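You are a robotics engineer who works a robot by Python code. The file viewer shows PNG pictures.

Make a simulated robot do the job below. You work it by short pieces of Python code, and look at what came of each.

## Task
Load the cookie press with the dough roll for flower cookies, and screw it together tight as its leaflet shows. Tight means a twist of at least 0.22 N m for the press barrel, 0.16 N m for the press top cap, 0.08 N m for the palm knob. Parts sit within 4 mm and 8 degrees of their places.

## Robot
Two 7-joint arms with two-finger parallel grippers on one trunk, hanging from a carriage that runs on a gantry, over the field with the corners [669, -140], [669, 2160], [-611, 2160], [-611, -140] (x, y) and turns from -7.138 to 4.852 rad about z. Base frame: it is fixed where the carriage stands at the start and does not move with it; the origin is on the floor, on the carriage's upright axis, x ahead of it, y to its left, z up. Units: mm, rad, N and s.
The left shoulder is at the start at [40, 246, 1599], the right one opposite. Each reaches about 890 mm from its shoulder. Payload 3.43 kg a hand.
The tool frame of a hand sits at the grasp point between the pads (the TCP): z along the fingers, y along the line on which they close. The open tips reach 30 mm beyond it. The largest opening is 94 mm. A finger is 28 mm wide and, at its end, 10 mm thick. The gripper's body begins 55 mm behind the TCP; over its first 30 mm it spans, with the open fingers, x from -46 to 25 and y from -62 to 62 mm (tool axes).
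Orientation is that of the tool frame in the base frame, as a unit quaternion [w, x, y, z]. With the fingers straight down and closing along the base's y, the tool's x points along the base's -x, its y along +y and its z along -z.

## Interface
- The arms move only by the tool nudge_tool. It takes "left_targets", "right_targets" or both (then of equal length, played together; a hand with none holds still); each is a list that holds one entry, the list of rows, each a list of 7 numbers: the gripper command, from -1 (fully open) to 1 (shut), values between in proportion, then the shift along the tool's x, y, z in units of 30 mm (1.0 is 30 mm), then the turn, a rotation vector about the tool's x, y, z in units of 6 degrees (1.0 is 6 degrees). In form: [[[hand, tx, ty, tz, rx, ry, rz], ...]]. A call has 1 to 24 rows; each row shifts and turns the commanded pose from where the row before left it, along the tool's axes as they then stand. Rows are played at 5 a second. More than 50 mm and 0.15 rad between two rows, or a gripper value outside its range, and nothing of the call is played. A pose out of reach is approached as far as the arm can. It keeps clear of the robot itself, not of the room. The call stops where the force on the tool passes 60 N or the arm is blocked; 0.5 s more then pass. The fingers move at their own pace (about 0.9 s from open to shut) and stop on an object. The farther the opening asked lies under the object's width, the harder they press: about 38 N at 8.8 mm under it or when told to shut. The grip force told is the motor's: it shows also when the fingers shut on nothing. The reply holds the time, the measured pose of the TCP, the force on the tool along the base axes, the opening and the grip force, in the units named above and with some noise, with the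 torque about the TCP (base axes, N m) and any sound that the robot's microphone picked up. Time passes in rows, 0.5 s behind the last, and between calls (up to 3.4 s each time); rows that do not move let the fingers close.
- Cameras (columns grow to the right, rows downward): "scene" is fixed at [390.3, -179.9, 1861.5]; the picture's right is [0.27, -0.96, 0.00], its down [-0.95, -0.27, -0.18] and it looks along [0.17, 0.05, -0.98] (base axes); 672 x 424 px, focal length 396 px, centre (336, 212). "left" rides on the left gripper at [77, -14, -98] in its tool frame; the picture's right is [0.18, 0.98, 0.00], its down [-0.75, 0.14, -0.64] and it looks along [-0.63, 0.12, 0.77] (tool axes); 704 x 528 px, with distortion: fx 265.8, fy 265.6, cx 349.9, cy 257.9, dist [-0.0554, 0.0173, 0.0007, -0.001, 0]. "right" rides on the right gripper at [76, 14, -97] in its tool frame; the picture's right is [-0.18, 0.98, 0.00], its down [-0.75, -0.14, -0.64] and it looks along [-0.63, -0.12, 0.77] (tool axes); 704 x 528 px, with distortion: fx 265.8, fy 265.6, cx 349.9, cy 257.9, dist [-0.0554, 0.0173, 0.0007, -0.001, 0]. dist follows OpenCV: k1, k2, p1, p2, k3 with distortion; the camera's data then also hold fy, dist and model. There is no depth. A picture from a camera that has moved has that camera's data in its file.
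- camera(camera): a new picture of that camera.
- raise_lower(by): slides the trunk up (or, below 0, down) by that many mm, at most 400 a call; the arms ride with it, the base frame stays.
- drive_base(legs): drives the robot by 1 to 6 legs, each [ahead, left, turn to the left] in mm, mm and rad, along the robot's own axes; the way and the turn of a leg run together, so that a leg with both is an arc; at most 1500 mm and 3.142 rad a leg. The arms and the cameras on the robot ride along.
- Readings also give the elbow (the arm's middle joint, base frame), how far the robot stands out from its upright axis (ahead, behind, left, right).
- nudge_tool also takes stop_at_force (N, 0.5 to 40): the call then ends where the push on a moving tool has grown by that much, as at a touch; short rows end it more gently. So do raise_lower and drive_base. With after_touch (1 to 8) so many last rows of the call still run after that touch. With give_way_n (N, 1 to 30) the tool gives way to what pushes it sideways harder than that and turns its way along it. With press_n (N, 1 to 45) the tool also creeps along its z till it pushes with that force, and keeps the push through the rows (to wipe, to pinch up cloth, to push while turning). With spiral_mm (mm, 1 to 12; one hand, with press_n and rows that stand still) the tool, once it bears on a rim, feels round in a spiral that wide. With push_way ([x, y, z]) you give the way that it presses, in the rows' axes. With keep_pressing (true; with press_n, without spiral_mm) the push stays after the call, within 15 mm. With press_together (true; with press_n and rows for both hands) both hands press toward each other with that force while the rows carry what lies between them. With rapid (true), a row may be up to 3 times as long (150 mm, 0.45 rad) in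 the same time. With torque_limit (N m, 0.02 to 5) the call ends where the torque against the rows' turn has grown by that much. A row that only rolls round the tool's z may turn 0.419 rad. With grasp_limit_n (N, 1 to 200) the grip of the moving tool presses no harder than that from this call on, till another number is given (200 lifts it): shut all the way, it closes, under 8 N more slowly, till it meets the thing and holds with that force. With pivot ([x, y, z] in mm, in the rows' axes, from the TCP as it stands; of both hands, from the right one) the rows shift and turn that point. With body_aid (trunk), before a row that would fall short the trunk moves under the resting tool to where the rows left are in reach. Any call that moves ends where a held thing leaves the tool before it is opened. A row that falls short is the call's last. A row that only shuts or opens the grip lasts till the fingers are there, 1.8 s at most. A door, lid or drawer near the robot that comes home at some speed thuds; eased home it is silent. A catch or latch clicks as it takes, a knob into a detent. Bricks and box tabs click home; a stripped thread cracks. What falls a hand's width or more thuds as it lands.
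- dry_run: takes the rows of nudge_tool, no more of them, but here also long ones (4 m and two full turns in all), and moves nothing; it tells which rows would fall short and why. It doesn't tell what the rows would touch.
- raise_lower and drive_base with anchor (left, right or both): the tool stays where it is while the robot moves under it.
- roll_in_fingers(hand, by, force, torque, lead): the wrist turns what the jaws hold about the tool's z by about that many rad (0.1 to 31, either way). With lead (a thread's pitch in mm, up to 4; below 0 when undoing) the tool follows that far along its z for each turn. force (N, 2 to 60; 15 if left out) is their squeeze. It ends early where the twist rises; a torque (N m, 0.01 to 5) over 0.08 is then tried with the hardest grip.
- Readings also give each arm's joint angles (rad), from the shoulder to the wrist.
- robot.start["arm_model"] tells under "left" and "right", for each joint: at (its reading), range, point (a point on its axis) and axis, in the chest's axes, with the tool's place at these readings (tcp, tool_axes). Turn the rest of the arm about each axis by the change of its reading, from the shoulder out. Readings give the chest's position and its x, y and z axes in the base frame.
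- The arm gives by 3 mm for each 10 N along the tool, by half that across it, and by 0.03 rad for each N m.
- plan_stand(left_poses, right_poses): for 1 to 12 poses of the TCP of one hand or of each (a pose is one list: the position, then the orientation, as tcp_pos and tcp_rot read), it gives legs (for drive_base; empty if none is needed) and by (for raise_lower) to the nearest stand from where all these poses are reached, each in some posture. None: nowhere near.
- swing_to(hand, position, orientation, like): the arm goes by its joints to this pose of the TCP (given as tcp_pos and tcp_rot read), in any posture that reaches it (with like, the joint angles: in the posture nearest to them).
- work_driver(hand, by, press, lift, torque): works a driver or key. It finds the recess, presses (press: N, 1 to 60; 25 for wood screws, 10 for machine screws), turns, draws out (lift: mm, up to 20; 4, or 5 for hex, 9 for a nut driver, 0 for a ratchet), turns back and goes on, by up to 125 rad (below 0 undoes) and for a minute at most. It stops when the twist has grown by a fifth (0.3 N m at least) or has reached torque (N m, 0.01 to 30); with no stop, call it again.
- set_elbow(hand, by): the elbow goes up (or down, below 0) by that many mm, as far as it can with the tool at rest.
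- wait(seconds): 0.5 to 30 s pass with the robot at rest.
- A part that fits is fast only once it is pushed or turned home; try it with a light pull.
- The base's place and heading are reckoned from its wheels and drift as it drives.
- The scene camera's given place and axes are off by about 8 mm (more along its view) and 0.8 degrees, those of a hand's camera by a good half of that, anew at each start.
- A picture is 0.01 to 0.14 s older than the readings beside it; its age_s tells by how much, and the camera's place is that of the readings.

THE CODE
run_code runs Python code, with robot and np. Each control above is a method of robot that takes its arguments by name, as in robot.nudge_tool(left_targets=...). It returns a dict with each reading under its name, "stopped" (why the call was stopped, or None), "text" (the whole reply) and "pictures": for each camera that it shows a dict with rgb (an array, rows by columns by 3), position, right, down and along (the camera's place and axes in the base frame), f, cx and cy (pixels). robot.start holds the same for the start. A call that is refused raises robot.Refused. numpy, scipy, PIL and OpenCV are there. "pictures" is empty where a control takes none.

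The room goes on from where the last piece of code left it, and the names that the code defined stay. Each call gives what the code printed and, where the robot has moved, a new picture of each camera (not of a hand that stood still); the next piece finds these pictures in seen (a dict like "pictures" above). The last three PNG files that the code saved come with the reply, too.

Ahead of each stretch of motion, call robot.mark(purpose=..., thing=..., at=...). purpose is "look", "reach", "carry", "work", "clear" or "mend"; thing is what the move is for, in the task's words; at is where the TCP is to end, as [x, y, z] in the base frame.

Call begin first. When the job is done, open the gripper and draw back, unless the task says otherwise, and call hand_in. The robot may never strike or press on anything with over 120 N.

Request:
begin()

```text
The code runs in /workdir/runs/start0.
time: 0.0
left_tcp_pos: [463.1, 8.2, 1152.3]
left_tcp_rot: [0.0, 0.0, 1.0, 0.0]
left_ft_force: [0.3, -0.1, 1.2]
left_moment: [-0.02, -0.02, 0.0]
left_opening: 93.8
left_grasp_force: 0.0
left_joint angles: [0.276, -0.117, -0.562, 1.522, 0.201, -1.822, 0.375]
left_elbow: [155.8, 193.0, 1286.2]
right_tcp_pos: [277.0, -276.9, 1121.5]
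right_tcp_rot: [0.0, 0.0, 1.0, 0.0]
right_ft_force: [-0.6, -0.7, -0.1]
right_moment: [0.01, 0.01, 0.0]
right_opening: 94.0
right_grasp_force: 0.1
right_joint angles: [-0.459, -0.019, 0.077, 2.201, 0.098, -1.742, -0.175]
right_elbow: [-82.2, -240.4, 1283.6]
trunk travel left (down, up): [-752.0, 29.0]
robot x, y, heading: [-2.6, -4.7, -0.002]
stands out: [513.0, 145.0, 310.0, 339.0]
chest position: [0.1, -1.1, 1598.0]
chest axes: [[1.0, 0.0, 0.0], [0.0, 1.0, 0.0], [0.0, 0.0, 1.0]]
at 0 s; pictures: scene, right, left
```

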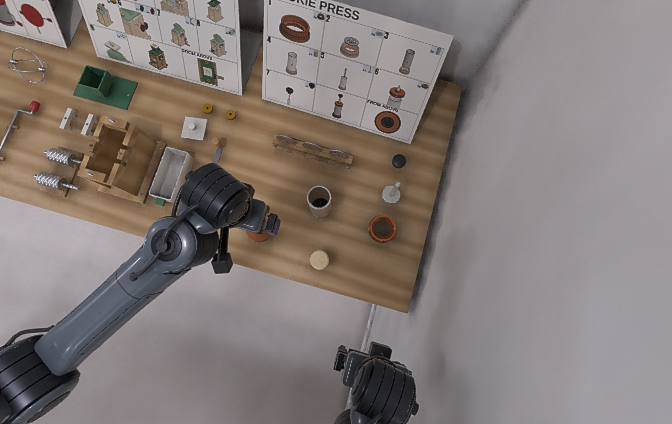

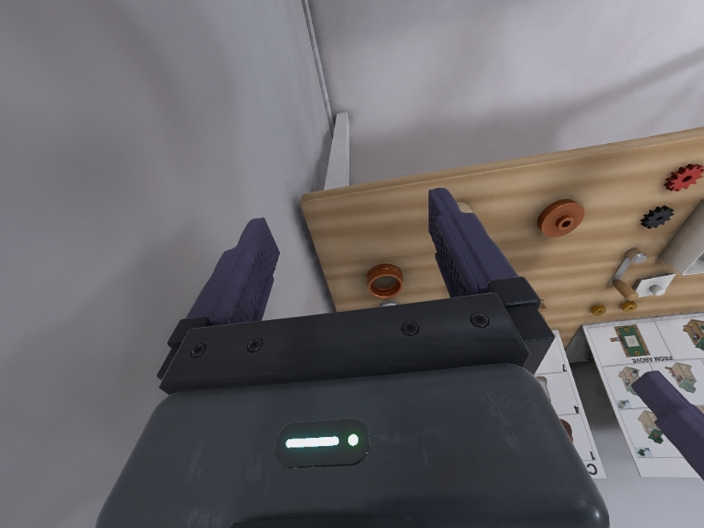

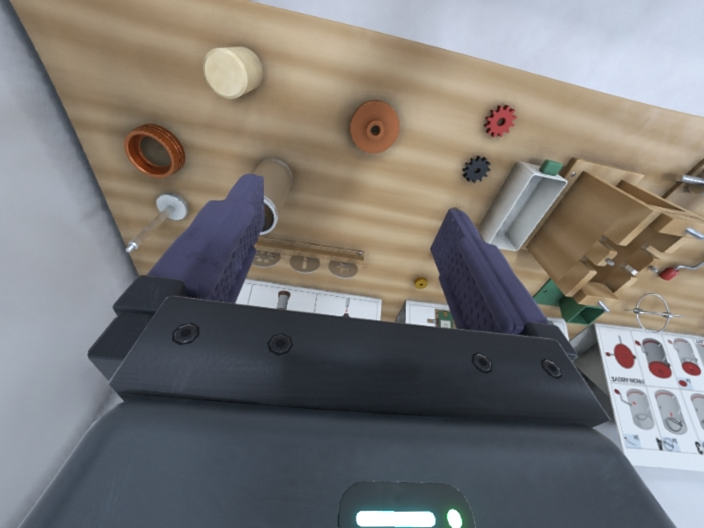

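```python
from PIL import Image
import cv2, json
print(robot.start.keys())
P=robot.start['pictures']
for k,v in P.items():
    print(k,{a:(b if a!='rgb' else b.shape) for a,b in v.items()})
def crop(p,box,s,name):
    rgb=p['rgb'] if isinstance(p,dict) else p
    im=Image.fromarray(np.asarray(rgb).astype(np.uint8)).crop(box)
    im=im.resize((int(im.width*s),int(im.height*s)),Image.LANCZOS); im.save(name)
crop(P['scene'],(250,0,470,150),6,'a.png')
crop(P['scene'],(230,120,450,290),6,'b.png')
print(robot.start['arm_model'])
print([m for m in dir(robot) if not m.startswith('_')])
```

```text
dict_keys(['stopped', 'text', 'time', 'left_tcp_pos', 'left_tcp_rot', 'left_ft_force', 'left_moment', 'left_opening', 'left_grasp_force', 'left_joint angles', 'left_elbow', 'right_tcp_pos', 'right_tcp_rot', 'right_ft_force', 'right_moment', 'right_opening', 'right_grasp_force', 'right_joint angles', 'right_elbow', 'trunk travel left (down, up)', 'robot x, y, heading', 'stands out', 'chest position', 'chest axes', 'pictures', 'arm_model'])
scene {'position': array([ 390.3, -179.9, 1861.5]), 'right': array([ 0.2721, -0.9623,  0.    ]), 'down': array([-0.9471, -0.2678, -0.1769]), 'along': array([ 0.1702,  0.0481, -0.9842]), 'f': 396.3, 'cx': 336.0, 'cy': 212.0, 'age_s': 0.082, 'rgb': (424, 672, 3)}
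right {'position': array([ 202.8, -263.9, 1219.6]), 'right': array([1.844e-01, 9.828e-01, 6.000e-04]), 'down': array([ 0.7526, -0.1416,  0.6431]), 'along': array([ 0.6321, -0.1183, -0.7658]), 'f': 265.8, 'cx': 349.9, 'cy': 257.9, 'fy': 265.6, 'dist': array([-0.0554,  0.0173,  0.0007, -0.001 ,  0.    ]), 'model': 'radial', 'age_s': 0.041, 'rgb': (528, 704, 3)}
left {'position': array([ 386.5,   -6.2, 1250.7]), 'right': array([-1.837e-01,  9.830e-01,  5.000e-04]), 'down': array([0.7538, 0.1406, 0.6419]), 'along': array([ 0.6309,  0.1183, -0.7668]), 'f': 265.8, 'cx': 349.9, 'cy': 257.9, 'fy': 265.6, 'dist': array([-0.0554,  0.0173,  0.0007, -0.001 ,  0.    ]), 'model': 'radial', 'age_s': 0.027, 'rgb': (528, 704, 3)}
{'left': {'at': [0.27594, -0.11746, -0.56235, 1.52245, 0.20141, -1.82265, 0.37594], 'range': [[-1.15192, 2.96706], [-0.40143, 2.56563], [-2.56563, 2.56563], [0.03491, 2.51327], [-1.46608, 1.46608], [-2.00713, 2.00713], [-3.00197, 3.00197]], 'point': [[40.0, 173.2, 0.0], [40.0, 246.2, 0.0], [67.5, 234.3, -97.1], [156.6, 189.9, -314.6], [392.8, 35.8, -275.8], [463.2, 8.0, -256.3], [463.2, 8.0, -311.3]], 'axis': [[0.0, -1.0, 0.0], [0.9622, 0.0, 0.2724], [-0.2705, 0.1172, 0.9555], [-0.54, -0.8402, -0.0498], [-0.2317, 0.0915, 0.9685], [-0.3672, -0.9301, 0.0], [0.0, 0.0, 1.0]], 'slides': [False, False, False, False, False, False, False], 'tcp': [463.2, 8.0, -446.3], 'tool_axes': [[-1.0, 0.0, 0.0], [0.0, 1.0, 0.0], [0.0, 0.0, -1.0]]}, 'right': {'at': [-0.4585, -0.01972, 0.07732, 2.20016, 0.09704, -1.74236, -0.17366], 'range': [[-1.15192, 2.96706], [-0.40143, 2.56563], [-2.56563, 2.56563], [0.03491, 2.51327], [-1.46608, 1.46608], [-2.00713, 2.00713], [-3.00197, 3.00197]], 'point': [[40.0, -173.2, 0.0], [40.0, -246.2, 0.0], [-5.0, -244.2, -91.1], [-82.0, -241.9, -317.6],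 [201.4, -263.8, -300.3], [277.3, -277.1, -286.9], [277.3, -277.1, -341.9]], 'axis': [[0.0, -1.0, 0.0], [-0.8967, 0.0, 0.4425], [-0.4425, 0.0197, -0.8966], [-0.078, -0.9968, 0.0166], [0.1682, -0.0296, -0.9853], [-0.1728, -0.985, 0.0], [0.0, 0.0, -1.0]], 'slides': [False, False, False, False, False, False, False], 'tcp': [277.3, -277.1, -476.9], 'tool_axes': [[-1.0, -0.0001, 0.0], [-0.0001, 1.0, 0.0], [0.0, 0.0, -1.0]]}}
['Refused', 'start']
at 0 s; pictures: a.png, b.png
```

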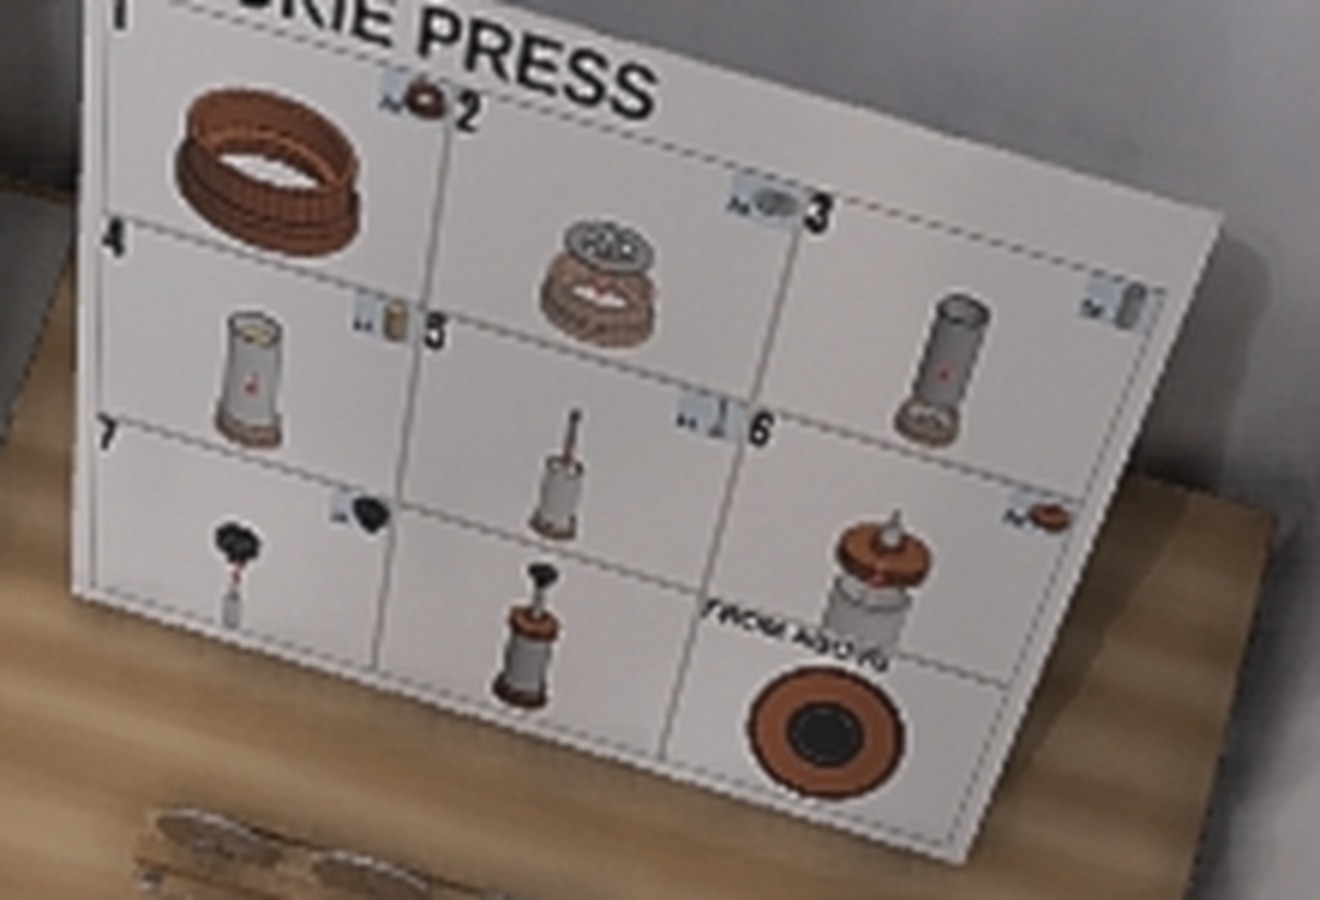

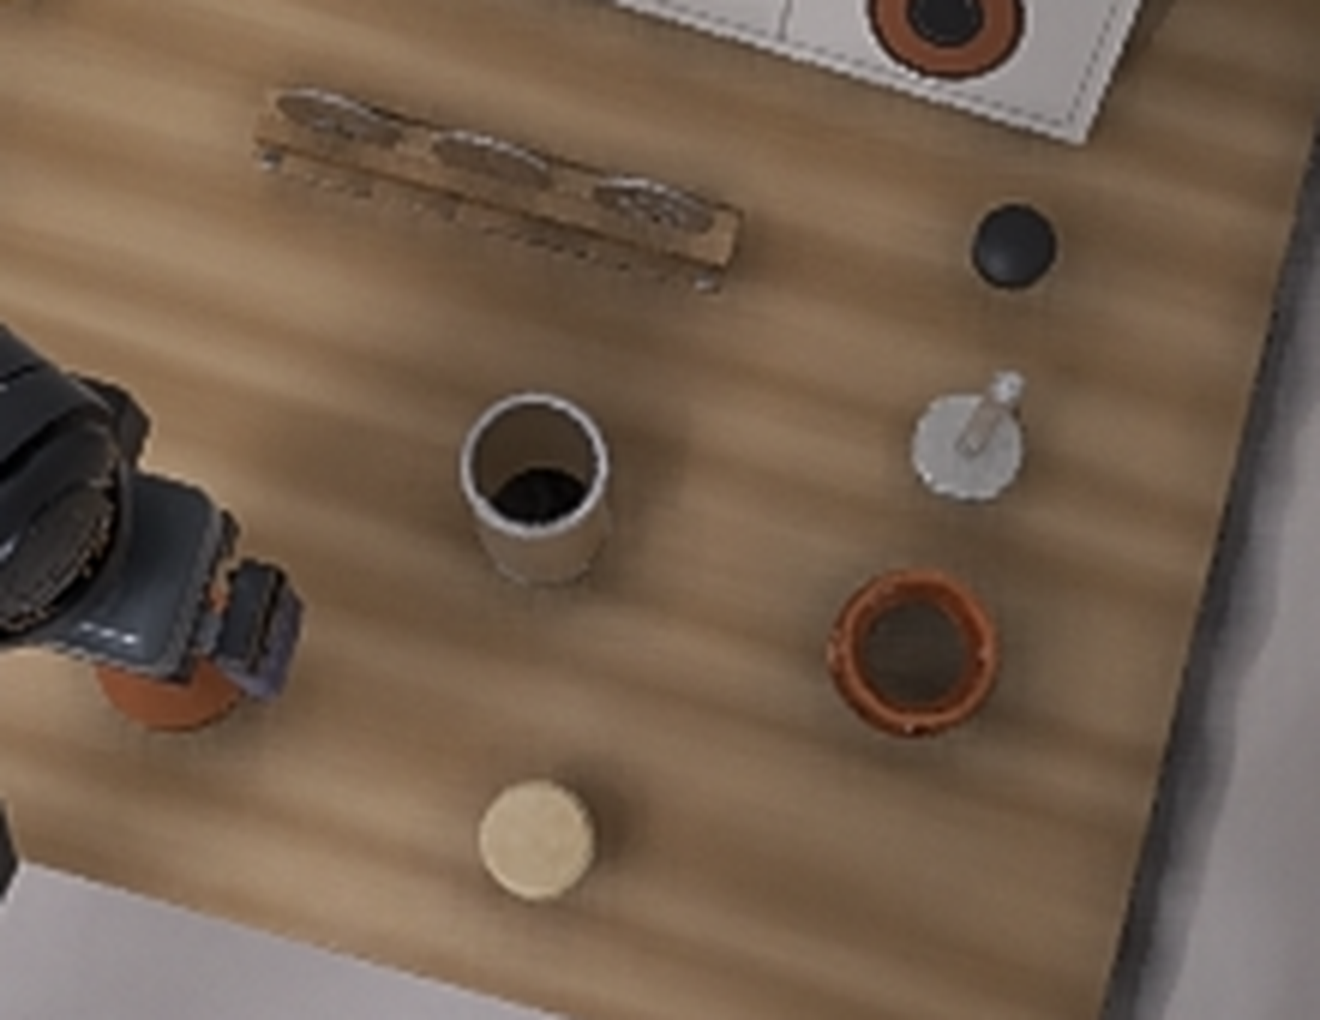

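```python
def avg(cam,n=6):
    ps=[robot.camera(camera=cam)['pictures'][cam] for i in range(n)]
    p=dict(ps[-1]); p['rgb']=np.mean([q['rgb'].astype(float) for q in ps],0); return p
r=robot.camera(camera='left'); print(r['text'])
L0=avg('left');S0=avg('scene');R0=avg('right')
crop(L0,(230,220,390,300),9,'a.png')
crop(L0,(100,30,420,270),4.5,'b.png')
crop(R0,(340,180,620,320),5,'c.png')
```

```text
taken
at 0 s; pictures: a.png, b.png, c.png
```

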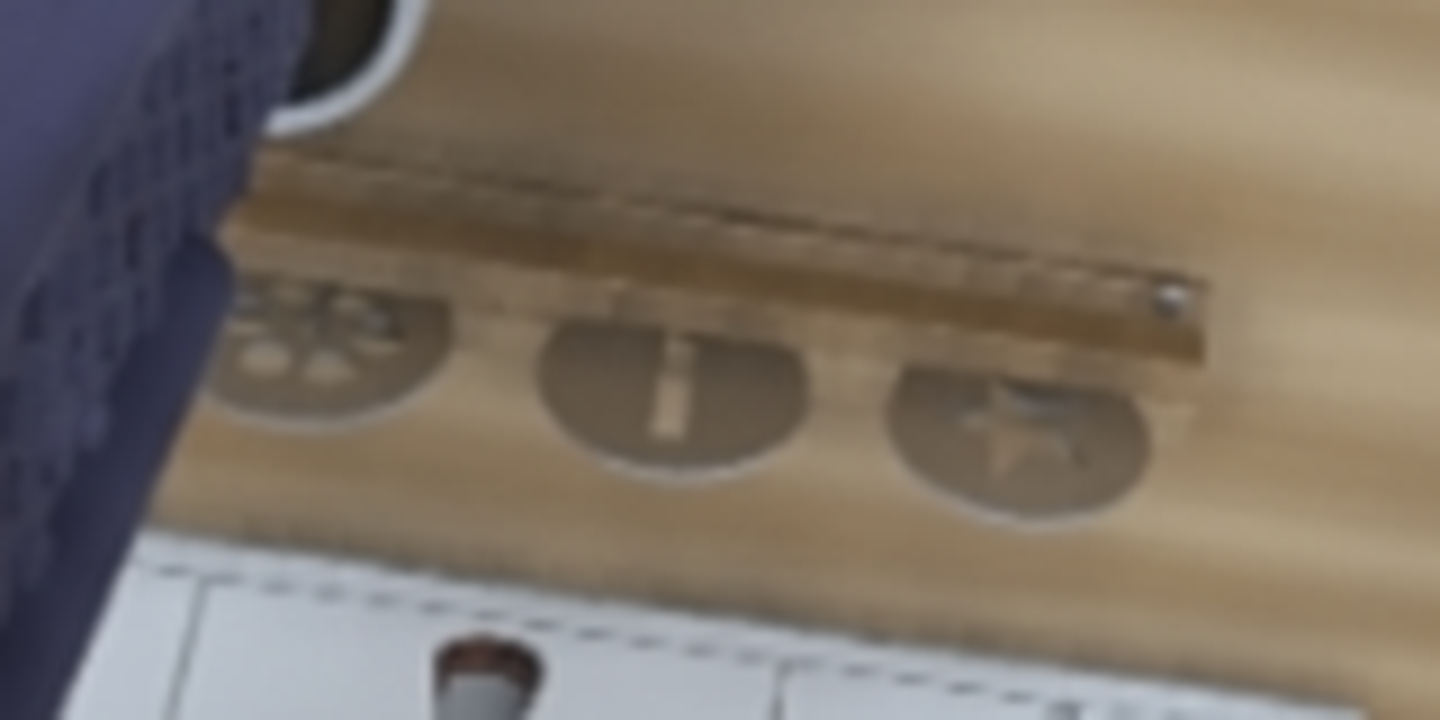

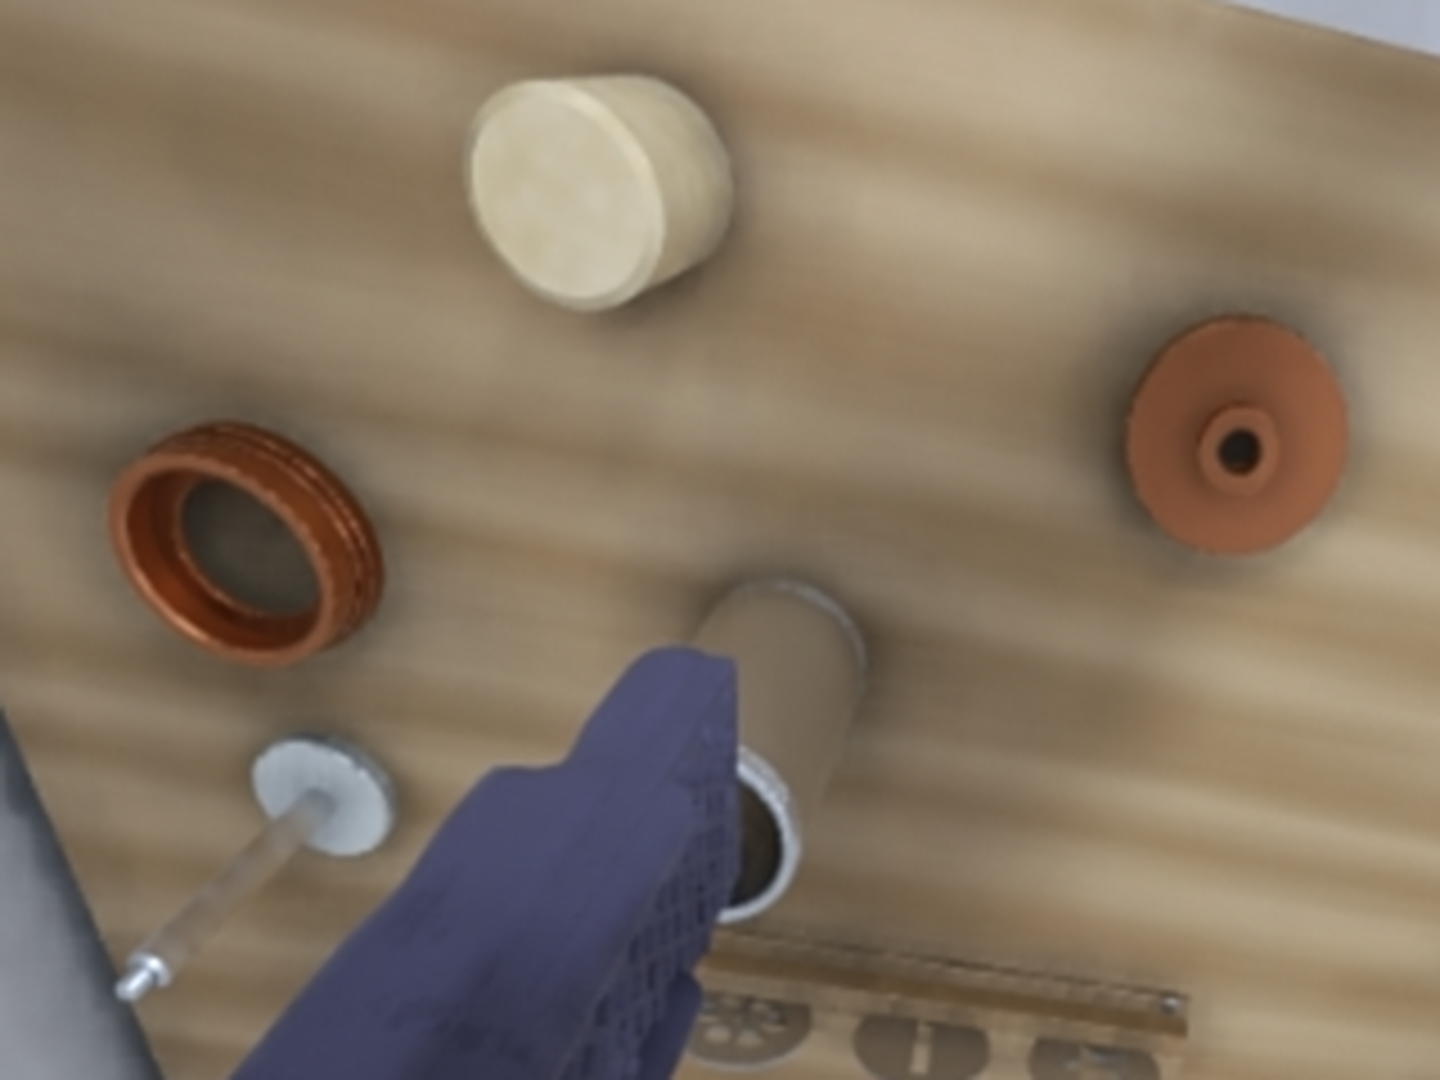

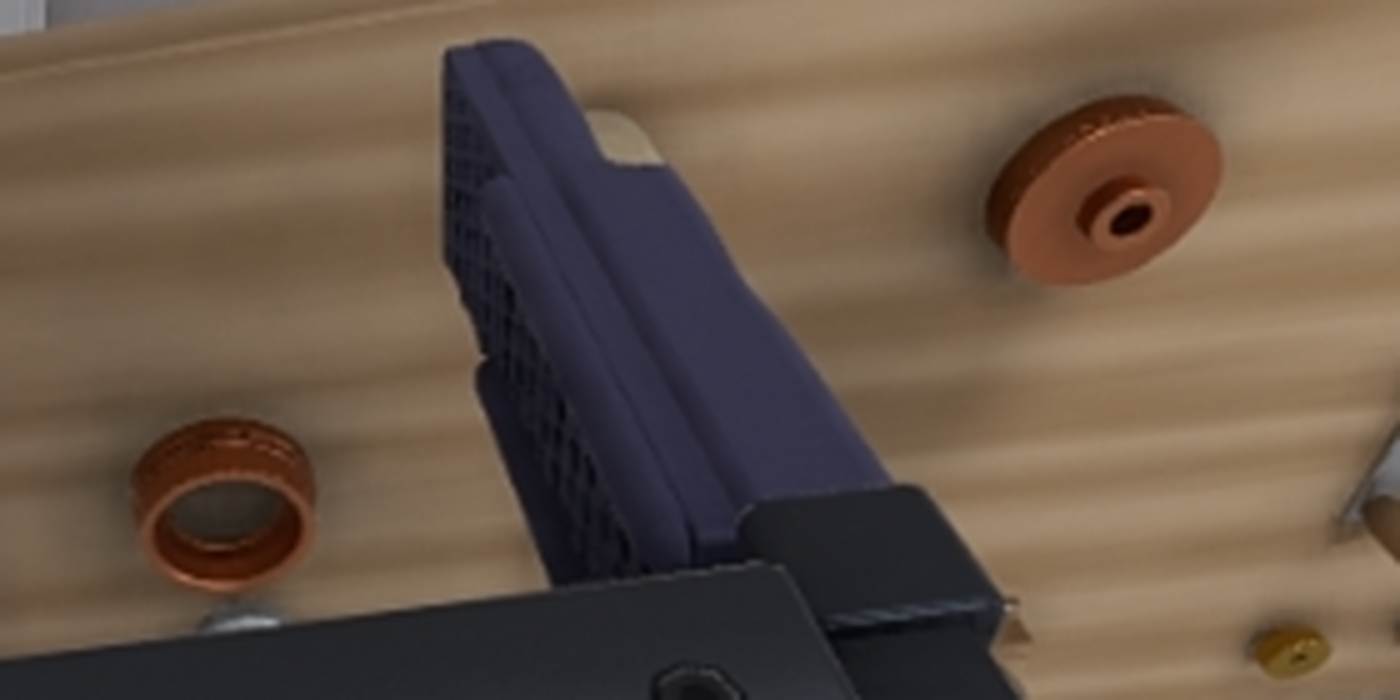

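```python
from scipy.spatial.transform import Rotation as Rot
from scipy.optimize import least_squares
np.set_printoptions(precision=2,suppress=True,linewidth=160)
def KD(p):
    K=np.array([[p['f'],0,p['cx']],[0,p.get('fy',p['f']),p['cy']],[0,0,1.]]); D=np.array(p.get('dist',np.zeros(5)),float); return K,D
def CR(p): return np.array([p['right'],p['down'],p['along']],float)
def ray(p,u,v):
    K,D=KD(p)
    xy=cv2.undistortPointsIter(np.array([[[u,v]]],float),K,D,None,None,(3,100,1e-9))[0,0]
    d=CR(p).T@np.array([xy[0],xy[1],1]); return np.array(p['position'],float),d/np.linalg.norm(d)
def proj(p,X):
    K,D=KD(p); X=np.atleast_2d(np.array(X,float)); Xc=(X-p['position'])@CR(p).T
    return cv2.projectPoints(Xc.reshape(-1,1,3),np.zeros(3),np.zeros(3),K,D)[0][:,0]
def onz(p,u,v,z):
    o,d=ray(p,u,v); return o+d*(z-o[2])/d[2]
def tri(*obs):
    A=np.zeros((3,3));b=np.zeros(3);rs=[]
    for p,u,v in obs:
        o,d=ray(p,u,v);M=np.eye(3)-np.outer(d,d);A+=M;b+=M@o;rs.append((o,M))
    X=np.linalg.solve(A,b);return X,[round(np.linalg.norm(M@(X-o)),1) for o,M in rs]
def cs(x,y): return (S0,230+x/6-.5,120+y/6-.5)
def cl(x,y): return (L0,100+x/4.5-.5,30+y/4.5-.5)
def cl2(x,y): return (L0,230+x/9-.5,220+y/9-.5)
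def cr(x,y): return (R0,340+x/5-.5,180+y/5-.5)
print('dough top',tri(cs(537,840),cl(565,195)))
print('ring top',tri(cs(915,648),cl(228,558),cr(227,530)))
print('ring top LR',tri(cl(228,558),cr(227,530)))
print('ring inner',tri(cs(912,652),cl(255,545),cr(226,508)))
print('cap top',tri(cl(1239,452),cr(1131,217)))
print('rod top',tri(cs(1011,380),cl(125,992)))
print('rod base',tri(cs(968,446),cl(320,800)))
print('screw',tri(cs(270,158),cl2(1168,297)))
print('disc3 top',tri(cs(328,93),cl2(1030,528)))
print('disc2 top',tri(cs(494,138),cl2(678,478)))
print('disc1 top',tri(cs(660,185),cl2(315,428)))
print('corner',tri((S0,409,312),(R0,302,197)))
```

```text
dough top (array([ 432.47, -126.65,  928.42]), [np.float64(0.4), np.float64(0.4)])
ring top (array([ 554.29, -258.76,  882.57]), [np.float64(5.8), np.float64(1.4), np.float64(7.0)])
ring top LR (array([ 559.03, -263.88,  877.02]), [np.float64(3.2), np.float64(3.2)])
ring inner (array([ 554.54, -258.17,  870.3 ]), [np.float64(5.2), np.float64(2.2), np.float64(7.1)])
cap top (array([479.29,  40.31, 867.08]), [np.float64(7.2), np.float64(7.2)])
rod top (array([ 645.48, -254.59,  984.32]), [np.float64(0.1), np.float64(0.1)])
rod base (array([ 644.17, -253.68,  874.28]), [np.float64(0.3), np.float64(0.3)])
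screw (array([688.4 ,  70.39, 865.19]), [np.float64(2.4), np.float64(2.4)])
disc3 top (array([706.16,  43.68, 919.59]), [np.float64(0.5), np.float64(0.5)])
disc2 top (array([708.01, -26.08, 915.87]), [np.float64(1.4), np.float64(1.4)])
disc1 top (array([709.23, -96.66, 912.93]), [np.float64(3.0), np.float64(3.0)])
corner (array([ 372.36, -370.75,  854.81]), [np.float64(1.7), np.float64(1.7)])
at 0 s; pictures: none, as the robot has not moved
```

```python
for z in (0,80):
    print(z,onz(R0,303,0,z),onz(R0,331,133,z),onz(R0,309,0,z),onz(R0,334,120,z),onz(S0,375,305,z),onz(S0,364,345,z),onz(R0,343,113,z))
zt=858
print('table',onz(S0,409,312,zt),onz(S0,462,85,zt),onz(S0,0,196,zt),onz(L0,250,2,zt),onz(L0,703,117,zt),onz(L0,15,0,zt),onz(L0,100,190,zt))
print('leaflet',onz(S0,411,143,zt),onz(S0,262,99,zt),onz(L0,382,299,zt))
print('barrel base',onz(*cs(540,585),zt),onz(*cl(805,587),zt))
for z in (950,960,970,980): print('barrel top',z,onz(*cs(536,465),z),np.linalg.norm(onz(*cs(461,465),z)-onz(*cs(611,465),z)), onz(*cl(803,850),z))
print('knob',onz(*cs(1014,246),880),np.linalg.norm(onz(*cs(971,246),880)-onz(*cs(1057,246),880)))
crop(S0,(330,0,672,424),3,'a.png')
crop(R0,(200,0,500,330),4,'b.png')
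crop(S0,(255,0,460,150),7,'c.png')
```

```text
0 [  61.95 -396.9     0.  ] [ 498.97 -401.97    0.  ] [  65.75 -377.02    0.  ] [ 450.24 -377.64    0.  ] [ 344.42 -378.52    0.  ] [ 161.22 -375.7     0.  ] [ 430.73 -334.92    0.  ]
80 [  71.19 -388.17   80.  ] [ 479.54 -392.91   80.  ] [  74.74 -369.6    80.  ] [ 434.01 -370.18   80.  ] [ 346.39 -369.99   80.  ] [ 171.06 -367.28   80.  ] [ 415.78 -330.26   80.  ]
table [ 372.1  -371.79  858.  ] [ 996.42 -366.03  858.  ] [367.44 718.57 858.  ] [ 370.99 -119.46  858.  ] [371.73 485.19 858.  ] [ 418.91 -365.67  858.  ] [ 641.58 -373.62  858.  ]
leaflet [ 797.21 -271.88  858.  ] [808.83 146.96 858.  ] [813.53 146.3  858.  ]
barrel base [539.76 -93.65 858.  ] [542.43 -84.77 858.  ]
barrel top 950 [571.44 -86.73 950.  ] 58.82567097267591 [584.47 -65.45 950.  ]
barrel top 960 [569.46 -87.75 960.  ] 58.18029882815946 [577.89 -63.48 960.  ]
barrel top 970 [567.47 -88.77 970.  ] 57.53492668364297 [571.3  -61.51 970.  ]
barrel top 980 [565.48 -89.79 980.  ] 56.889554539126536 [564.72 -59.54 980.  ]
knob [ 733.59 -250.22  880.  ] 36.932392821244484
at 0 s; pictures: a.png, b.png, c.png
```

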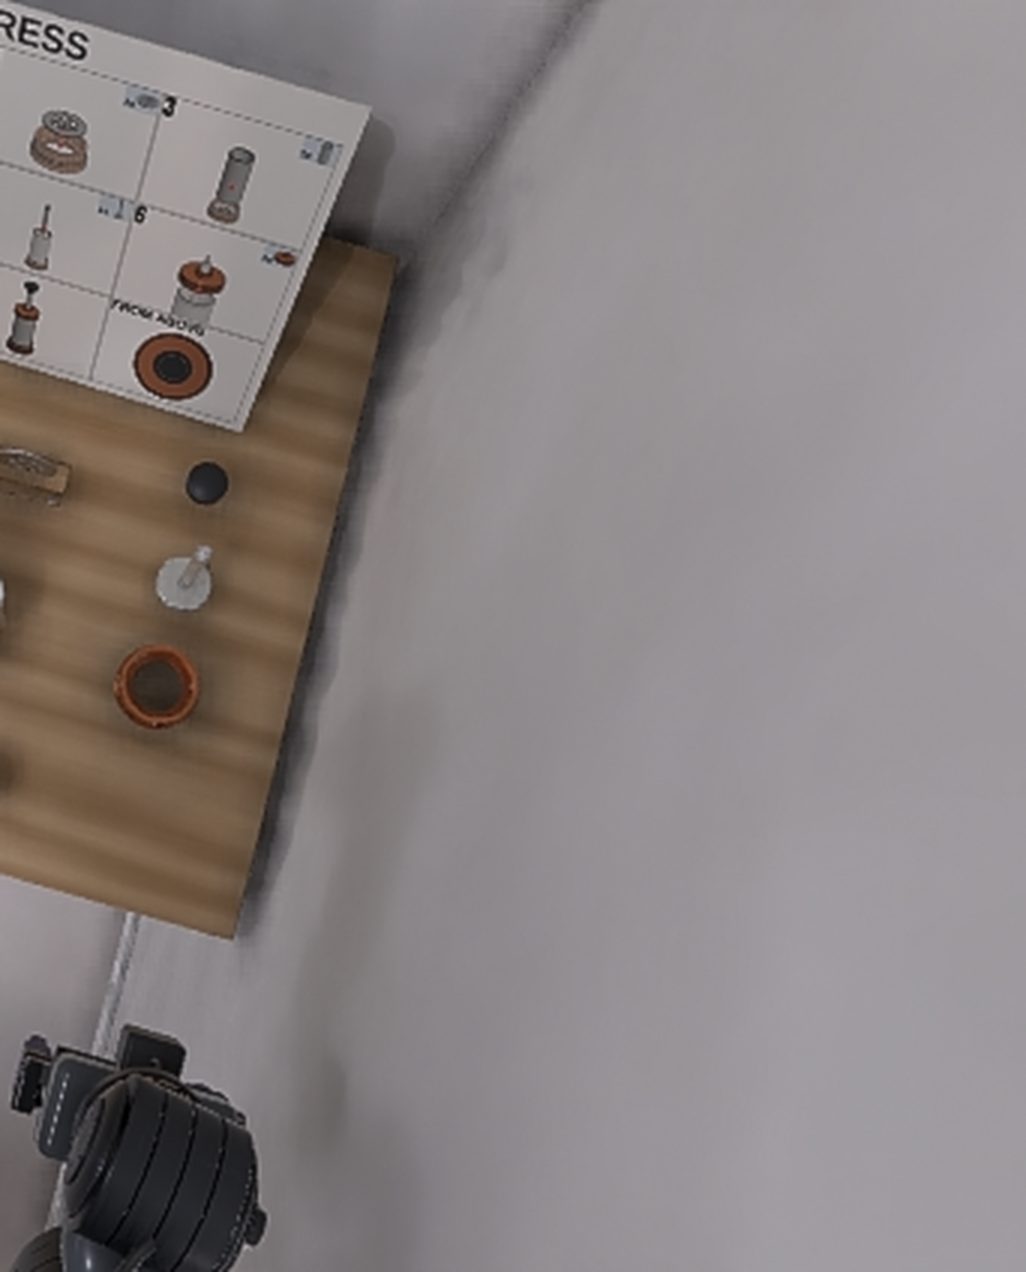

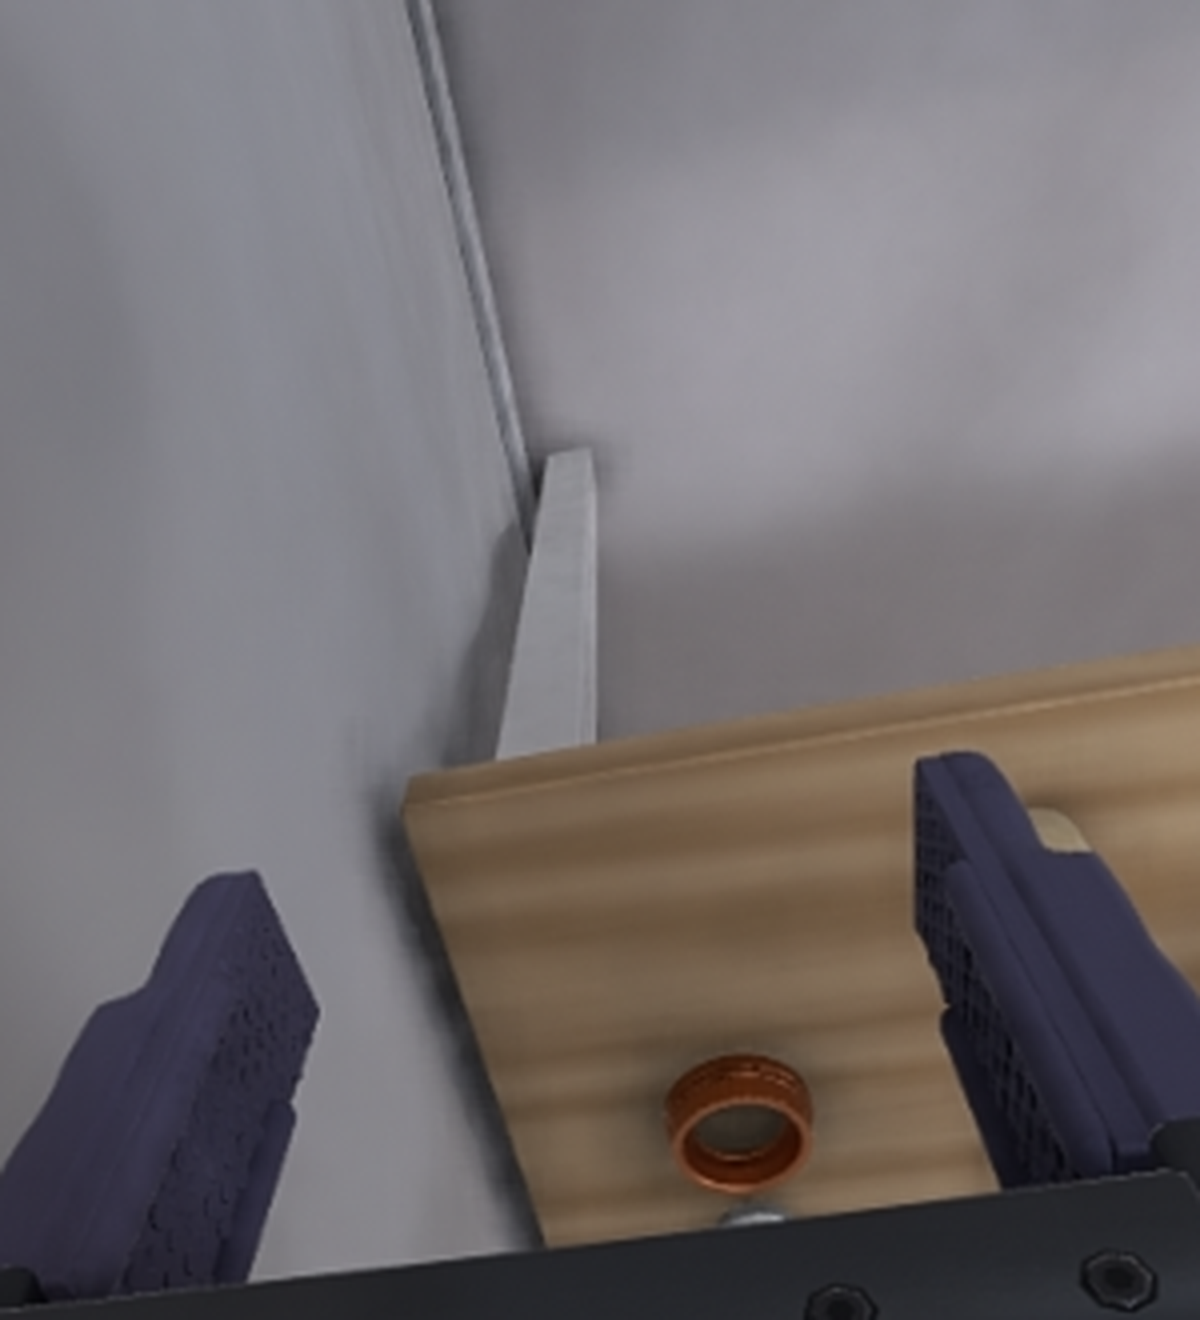

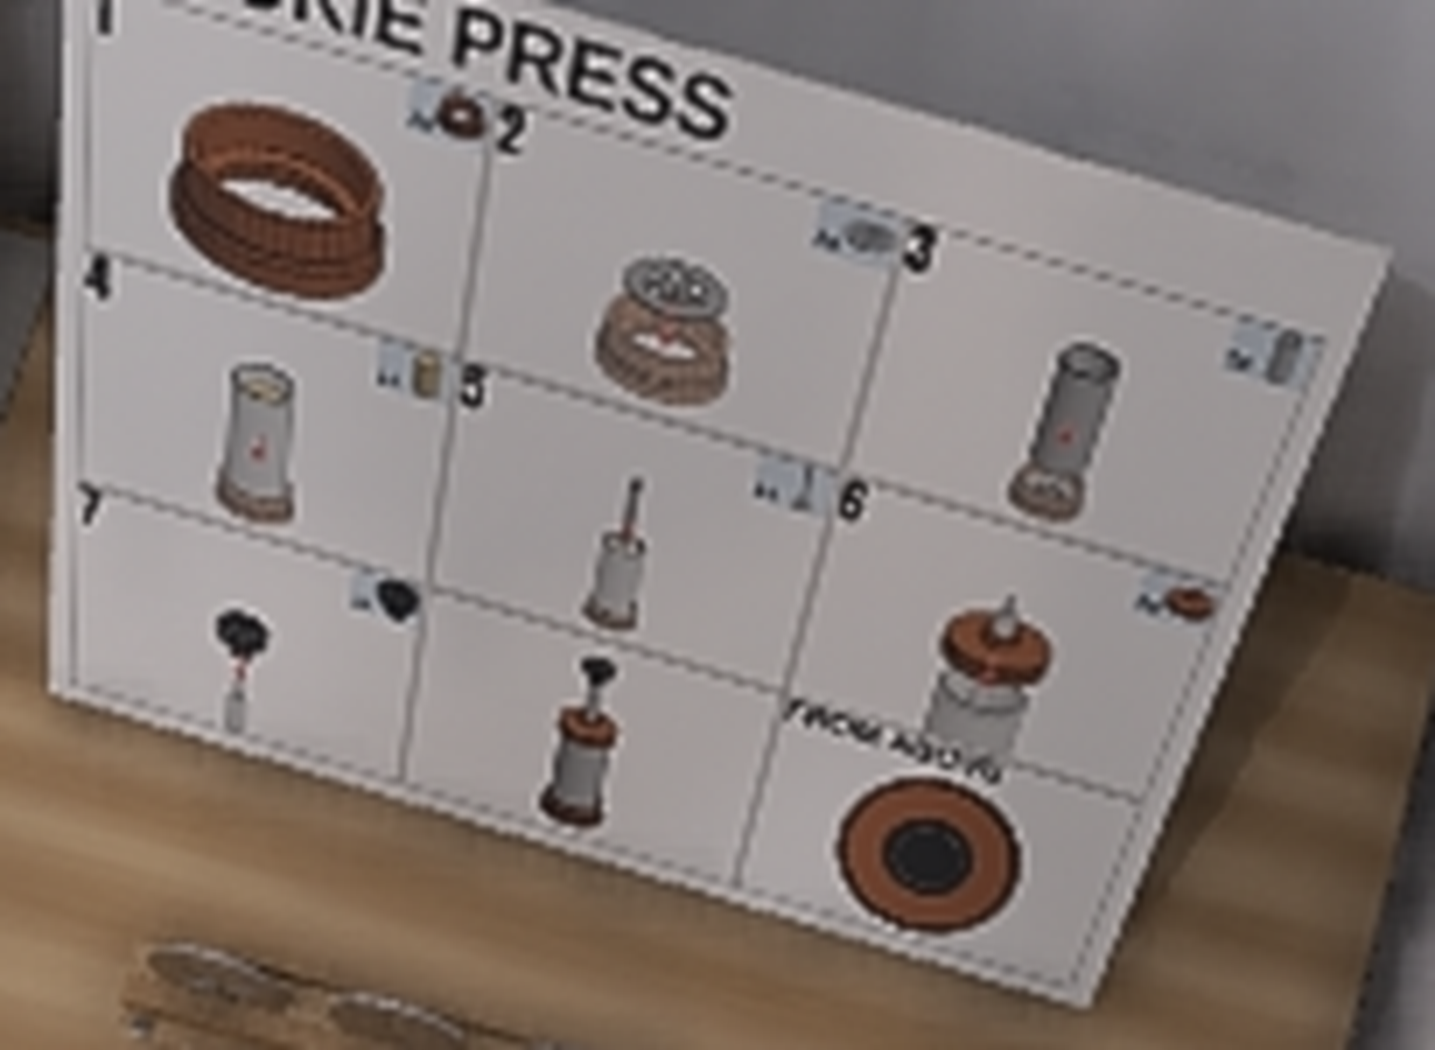

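```python
AM=robot.start['arm_model']
def q2R(q): return Rot.from_quat([q[1],q[2],q[3],q[0]]).as_matrix()
def R2q(R):
    q=Rot.from_matrix(R).as_quat(); return [float(q[3]),float(q[0]),float(q[1]),float(q[2])]
def rv(v): return cv2.Rodrigues(np.array(v,float))[0]
def Rz(d): return rv([0,0,np.radians(d)])
def Ry(d): return rv([0,np.radians(d),0])
def Rx(d): return rv([np.radians(d),0,0])
DOWN=np.diag([-1.,1,-1])
def down(yaw): return Rz(yaw)@DOWN   # camera side at azimuth 180+yaw
def side(yaw,pitch,roll=0): return Rz(yaw)@Ry(-(90-pitch))@DOWN@Rz(roll)
def fk(h,q):
    m=AM[h];R=np.eye(3);t=np.zeros(3);pts=[];ax=[]
    for i in range(7):
        p=np.array(m['point'][i]);a=np.array(m['axis'][i]);a=a/np.linalg.norm(a)
        pts.append(R@p+t);ax.append(R@a)
        Ri=rv(a*(q[i]-m['at'][i]));t=R@(p-Ri@p)+t;R=R@Ri
    return R@np.array(m['tcp'])+t,R@np.array(m['tool_axes']).T,np.array(pts),np.array(ax)
def ik(h,p,R,q0,st,it=60):
    Rb=Rz(st[2]);o=np.array([st[0],st[1],st[3]]);pc=Rb.T@(np.array(p)-o);Rc=Rb.T@R
    q=np.array(q0,float);rg=np.array(AM[h]['range'])
    for k in range(it):
        t,Rt,pts,ax=fk(h,q)
        e=np.r_[(pc-t)/300,Rot.from_matrix(Rc@Rt.T).as_rotvec()]
        if np.linalg.norm(e)<1e-3:break
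        J=np.r_[np.cross(ax,t-pts).T/300,ax.T]
        dq=J.T@np.linalg.solve(J@J.T+1e-3*np.eye(6),e)
        dq*=min(1,0.2/np.abs(dq).max());q=np.clip(q+dq,rg[:,0]+.03,rg[:,1]-.03)
    return q,np.linalg.norm(e),pts@Rb.T+o
print(side(0,20))
r=robot.dry_run(right_targets=[[[-1,-5,3,0,0,0,0]]]); print(r)
def pose(p,R): return [float(x) for x in p]+R2q(R)
LP=[pose((555,-258,912),down(0)),pose((566,-89,970),down(0)),pose((432,-127,940),down(-90)),pose((644,-254,990),down(0)),pose((479,40,890),down(0)),pose((733,-250,895),down(0)),pose((555,-258,1130),down(0))]
RP=[pose((708,-96,935),down(-90)),pose((535,-258,885),side(0,20)),pose((540,-258,1020),side(0,5))]
print(robot.plan_stand(left_poses=LP,right_poses=RP))
```

```text
[[-0.34  0.    0.94]
 [ 0.    1.    0.  ]
 [-0.94  0.   -0.34]]
{'stopped': None, 'text': "right hand would fall short: row 1 (row 1: the arm would meet the robot's body; short by 146.0 mm and 0.0 rad; another posture of the arm reaches the last pose; with body_aid the robot looks for a place from which the rows are in reach)", 'right hand would fall short': "row 1 (row 1: the arm would meet the robot's body; short by 146.0 mm and 0.0 rad; another posture of the arm reaches the last pose; with body_aid the robot looks for a place from which the rows are in reach)", 'pictures': {}}
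{'stopped': None, 'text': 'legs: [[375.0, 0.0, 0.0], [0.0, 0.0, -0.524]]\nby: -100.0', 'legs': [[375.0, 0.0, 0.0], [0.0, 0.0, -0.524]], 'by': -100.0, 'pictures': {}}
at 0 s; pictures: scene
```

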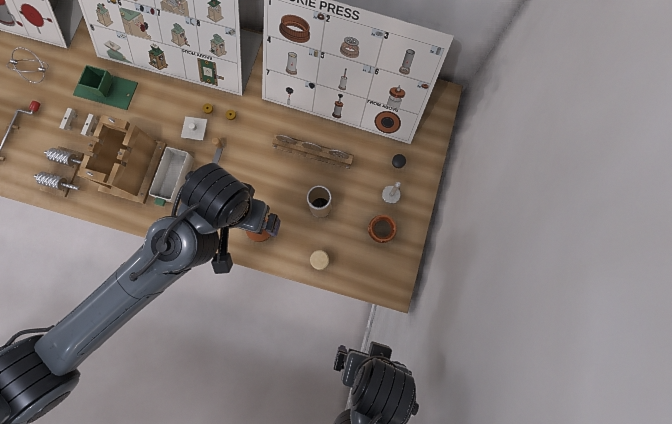

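```python
for d in ([-1,0,0],[-1,.6,0],[0,1,0],[0,0,1],[-1,0,1],[1,0,0]):
    print('R',d,robot.dry_run(right_targets=[[[-1]+[.5*x for x in d]+[0,0,0]]*20])['text'][:420])
for d in ([-1,0,0],[0,-1,0],[0,1,0],[0,0,1],[1,0,0]):
    print('L',d,robot.dry_run(left_targets=[[[-1]+[.5*x for x in d]+[0,0,0]]*20])['text'][:420])
```

```text
R [-1, 0, 0] right hand would fall short: row 2, 3, 4, 5, 6, 7, 8, 9, 10, 11, 12, 13, 14, 15, 16, 17, 18, 19, 20 (row 2: the arm would meet the robot's body; short by 10.0 mm and 0.0 rad; another posture of the arm reaches the last pose; with body_aid the robot looks for a place from which the rows are in reach)
R [-1, 0.6, 0] right hand would fall short: row 2, 3, 4, 5, 6, 7, 8, 9, 10, 11, 12, 13, 14, 15, 16, 17, 18, 19, 20 (row 2: the arm would meet the robot's body; short by 6.0 mm and 0.0 rad; another posture of the arm reaches the last pose; with body_aid the robot looks for a place from which the rows are in reach)
R [0, 1, 0] right hand would fall short: row 20 (row 20: the arm would meet the other arm; short by 10.0 mm and 0.0 rad; the last pose is in reach with the trunk moved by -300.0 mm; with body_aid the robot looks for a place from which the rows are in reach)
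R [0, 0, 1] every row is in reach
R [-1, 0, 1] right hand would fall short: row 16, 17, 18, 19, 20 (row 16: the arm is stretched; short by 8.0 mm and 0.0 rad; the last pose is in reach with the trunk moved by -250.0 mm; with body_aid the robot looks for a place from which the rows are in reach)
R [1, 0, 0] right hand would fall short: row 12, 14, 15, 16, 17, 18, 19, 20 (row 12: the arm would meet the robot's body; short by 15.0 mm and 0.0 rad; another posture of the arm reaches the last pose; with body_aid the robot looks for a place from which the rows are in reach)
L [-1, 0, 0] left hand would fall short: row 13, 14, 15, 16, 17, 18, 19, 20 (row 13: the arm is stretched; short by 9.0 mm and 0.0 rad; no clear posture reaches the last pose from here; with body_aid the robot looks for a place from which the rows are in reach)
L [0, -1, 0] left hand would fall short: row 4, 5, 6, 7, 8, 9, 10, 11, 12, 13, 14, 15, 16, 17, 18, 19, 20 (row 4: the arm would meet the robot's body; short by 15.0 mm and 0.0 rad; no clear posture reaches the last pose from here; with body_aid the robot looks for a place from which the rows are in reach)
L [0, 1, 0] left hand would fall short: row 11, 15, 16, 17, 18, 19, 20 (row 11: the arm would meet the robot's body; short by 15.0 mm and 0.0 rad; another posture of the arm reaches the last pose; with body_aid the robot looks for a place from which the rows are in reach)
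L [0, 0, 1] left hand would fall short: row 17, 18, 19, 20 (row 17: the arm would meet the robot's body; short by 6.0 mm and 0.0 rad; the last pose is in reach with the trunk moved by -150.0 mm; with body_aid the robot looks for a place from which the rows are in reach)
L [1, 0, 0] every row is in reach
at 0 s; pictures: scene
```

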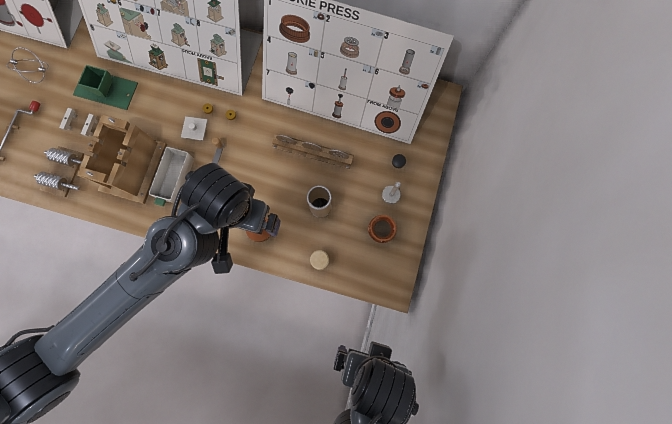

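```python
def row(g,p0,R0_,p1,R1):
    return [float(g)]+list(map(float,R0_.T@(np.array(p1,float)-p0)/30))+list(map(float,np.degrees(Rot.from_matrix(R0_.T@R1).as_rotvec())/6))
def rows_of(p0,R0_,seq,g=-1):
    out=[];p0=np.array(p0,float)
    for s in seq:
        out.append(row(s[2] if len(s)>2 else g,p0,R0_,s[0],s[1]));p0=np.array(s[0],float);R0_=s[1]
    return out
ST=robot.start
def test_stand(st,Ls,Rs):
    Rb=Rz(st[2]);o=np.array([st[0],st[1],st[3]-1599.])
    kw={}
    for h,S in (('left',Ls),('right',Rs)):
        if S is None: continue
        p0=np.array(ST[h+'_tcp_pos']);R0_=q2R(ST[h+'_tcp_rot'])
        seq=[((Rb.T@(np.array(s[0])-o),Rb.T@s[1]) if s is not None else (p0,R0_)) for s in S]
        kw[h+'_targets']=[rows_of(p0,R0_,seq)]
    try: return robot.dry_run(**kw)['text']
    except robot.Refused as e: return 'REF '+str(e)
HO=Ry(-90)@down(-90)
HOLD=((537,-258,885),side(0,20))
Rs=[((708,-96,1030),down(-90)),((708,-96,935),down(-90)),((708,-96,1060),down(-90)),((520,-200,1040),HO),((440,-230,1030),HO),((450,-258,930),side(0,20))]+[HOLD]*13+[((480,-258,905),side(0,20)),((540,-258,1020),side(0,5)),((540,-258,1020),side(0,5))]
W=((600,130,1152),down(-120))
Ls=[W,W,W,((560,-200,1150),down(-180)),((560,-200,1070),down(-180)),((555,-258,912),down(-180)),((566,-89,1030),down(-150)),((566,-89,970),down(-150)),((555,-258,1020),down(-90)),((555,-258,985),down(-90)),
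 ((432,-127,1030),down(-90)),((432,-127,945),down(-90)),((555,-258,1090),down(-90)),((644,-254,990),down(-90)),((555,-258,1140),down(-90)),((479,40,890),down(-90)),((555,-258,1130),down(-90)),((733,-250,1100),down(-90)),((733,-250,895),down(-90)),((733,-250,1130),down(-90)),((555,-258,1130),down(-90)),((555,-258,1110),down(-90))]
for st in [(375,0,-30,1550),(400,20,-45,1570),(440,20,-60,1570),(440,20,-60,1599),(480,20,-75,1570),(500,20,-90,1570),(450,0,-90,1570)]:
    print(st,test_stand(st,Ls,Rs))
```

```text
(375, 0, -30, 1550) left hand would fall short: row 1, 2, 3, 4, 6 (row 1: the arm would meet the robot's body; short by 335.0 mm and 1.326 rad; another posture of the arm reaches the last pose; with body_aid the robot looks for a place from which the rows are in reach)
right hand would fall short: row 1, 2 (row 1: the arm would meet the other arm; short by 94.0 mm and 0.262 rad; another posture of the arm reaches the last pose; with body_aid the robot looks for a place from which the rows are in reach)
(400, 20, -45, 1570) left hand would fall short: row 1, 2, 3, 4, 13, 15, 17, 18, 20, 21, 22 (row 1: the arm would meet the robot's body; short by 360.0 mm and 1.03 rad; another posture of the arm reaches the last pose; with body_aid the robot looks for a place from which the rows are in reach)
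right hand would fall short: row 1, 2, 3 (row 1: the arm would meet the other arm; short by 135.0 mm and 0.262 rad; another posture of the arm reaches the last pose; with body_aid the robot looks for a place from which the rows are in reach)
(440, 20, -60, 1570) left hand would fall short: row 1, 2, 3, 4, 5, 6, 7, 15, 18, 20, 21 (row 1: the arm would meet the robot's body; short by 370.0 mm and 0.75 rad; another posture of the arm reaches the last pose; with body_aid the robot looks for a place from which the rows are in reach)
right hand would fall short: row 1, 2, 3 (row 1: the arm would meet the other arm; short by 164.0 mm and 0.192 rad; another posture of the arm reaches the last pose; with body_aid the robot looks for a place from which the rows are in reach)
(440, 20, -60, 1599) left hand would fall short: row 1, 2, 3, 4, 20, 21 (row 1: the arm would meet the robot's body; short by 345.0 mm and 0.698 rad; another posture of the arm reaches the last pose; with body_aid the robot looks for a place from which the rows are in reach)
right hand would fall short: row 1, 2, 3 (row 1: the arm would meet the other arm; short by 200.0 mm and 0.227 rad; another posture of the arm reaches the last pose; with body_aid the robot looks for a place from which the rows are in reach)
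(480, 20, -75, 1570) REF row 21 goes too far
(500, 20, -90, 1570) REF row 21 goes too far
(450, 0, -90, 1570) REF row 21 goes too far
at 0 s; pictures: scene
```

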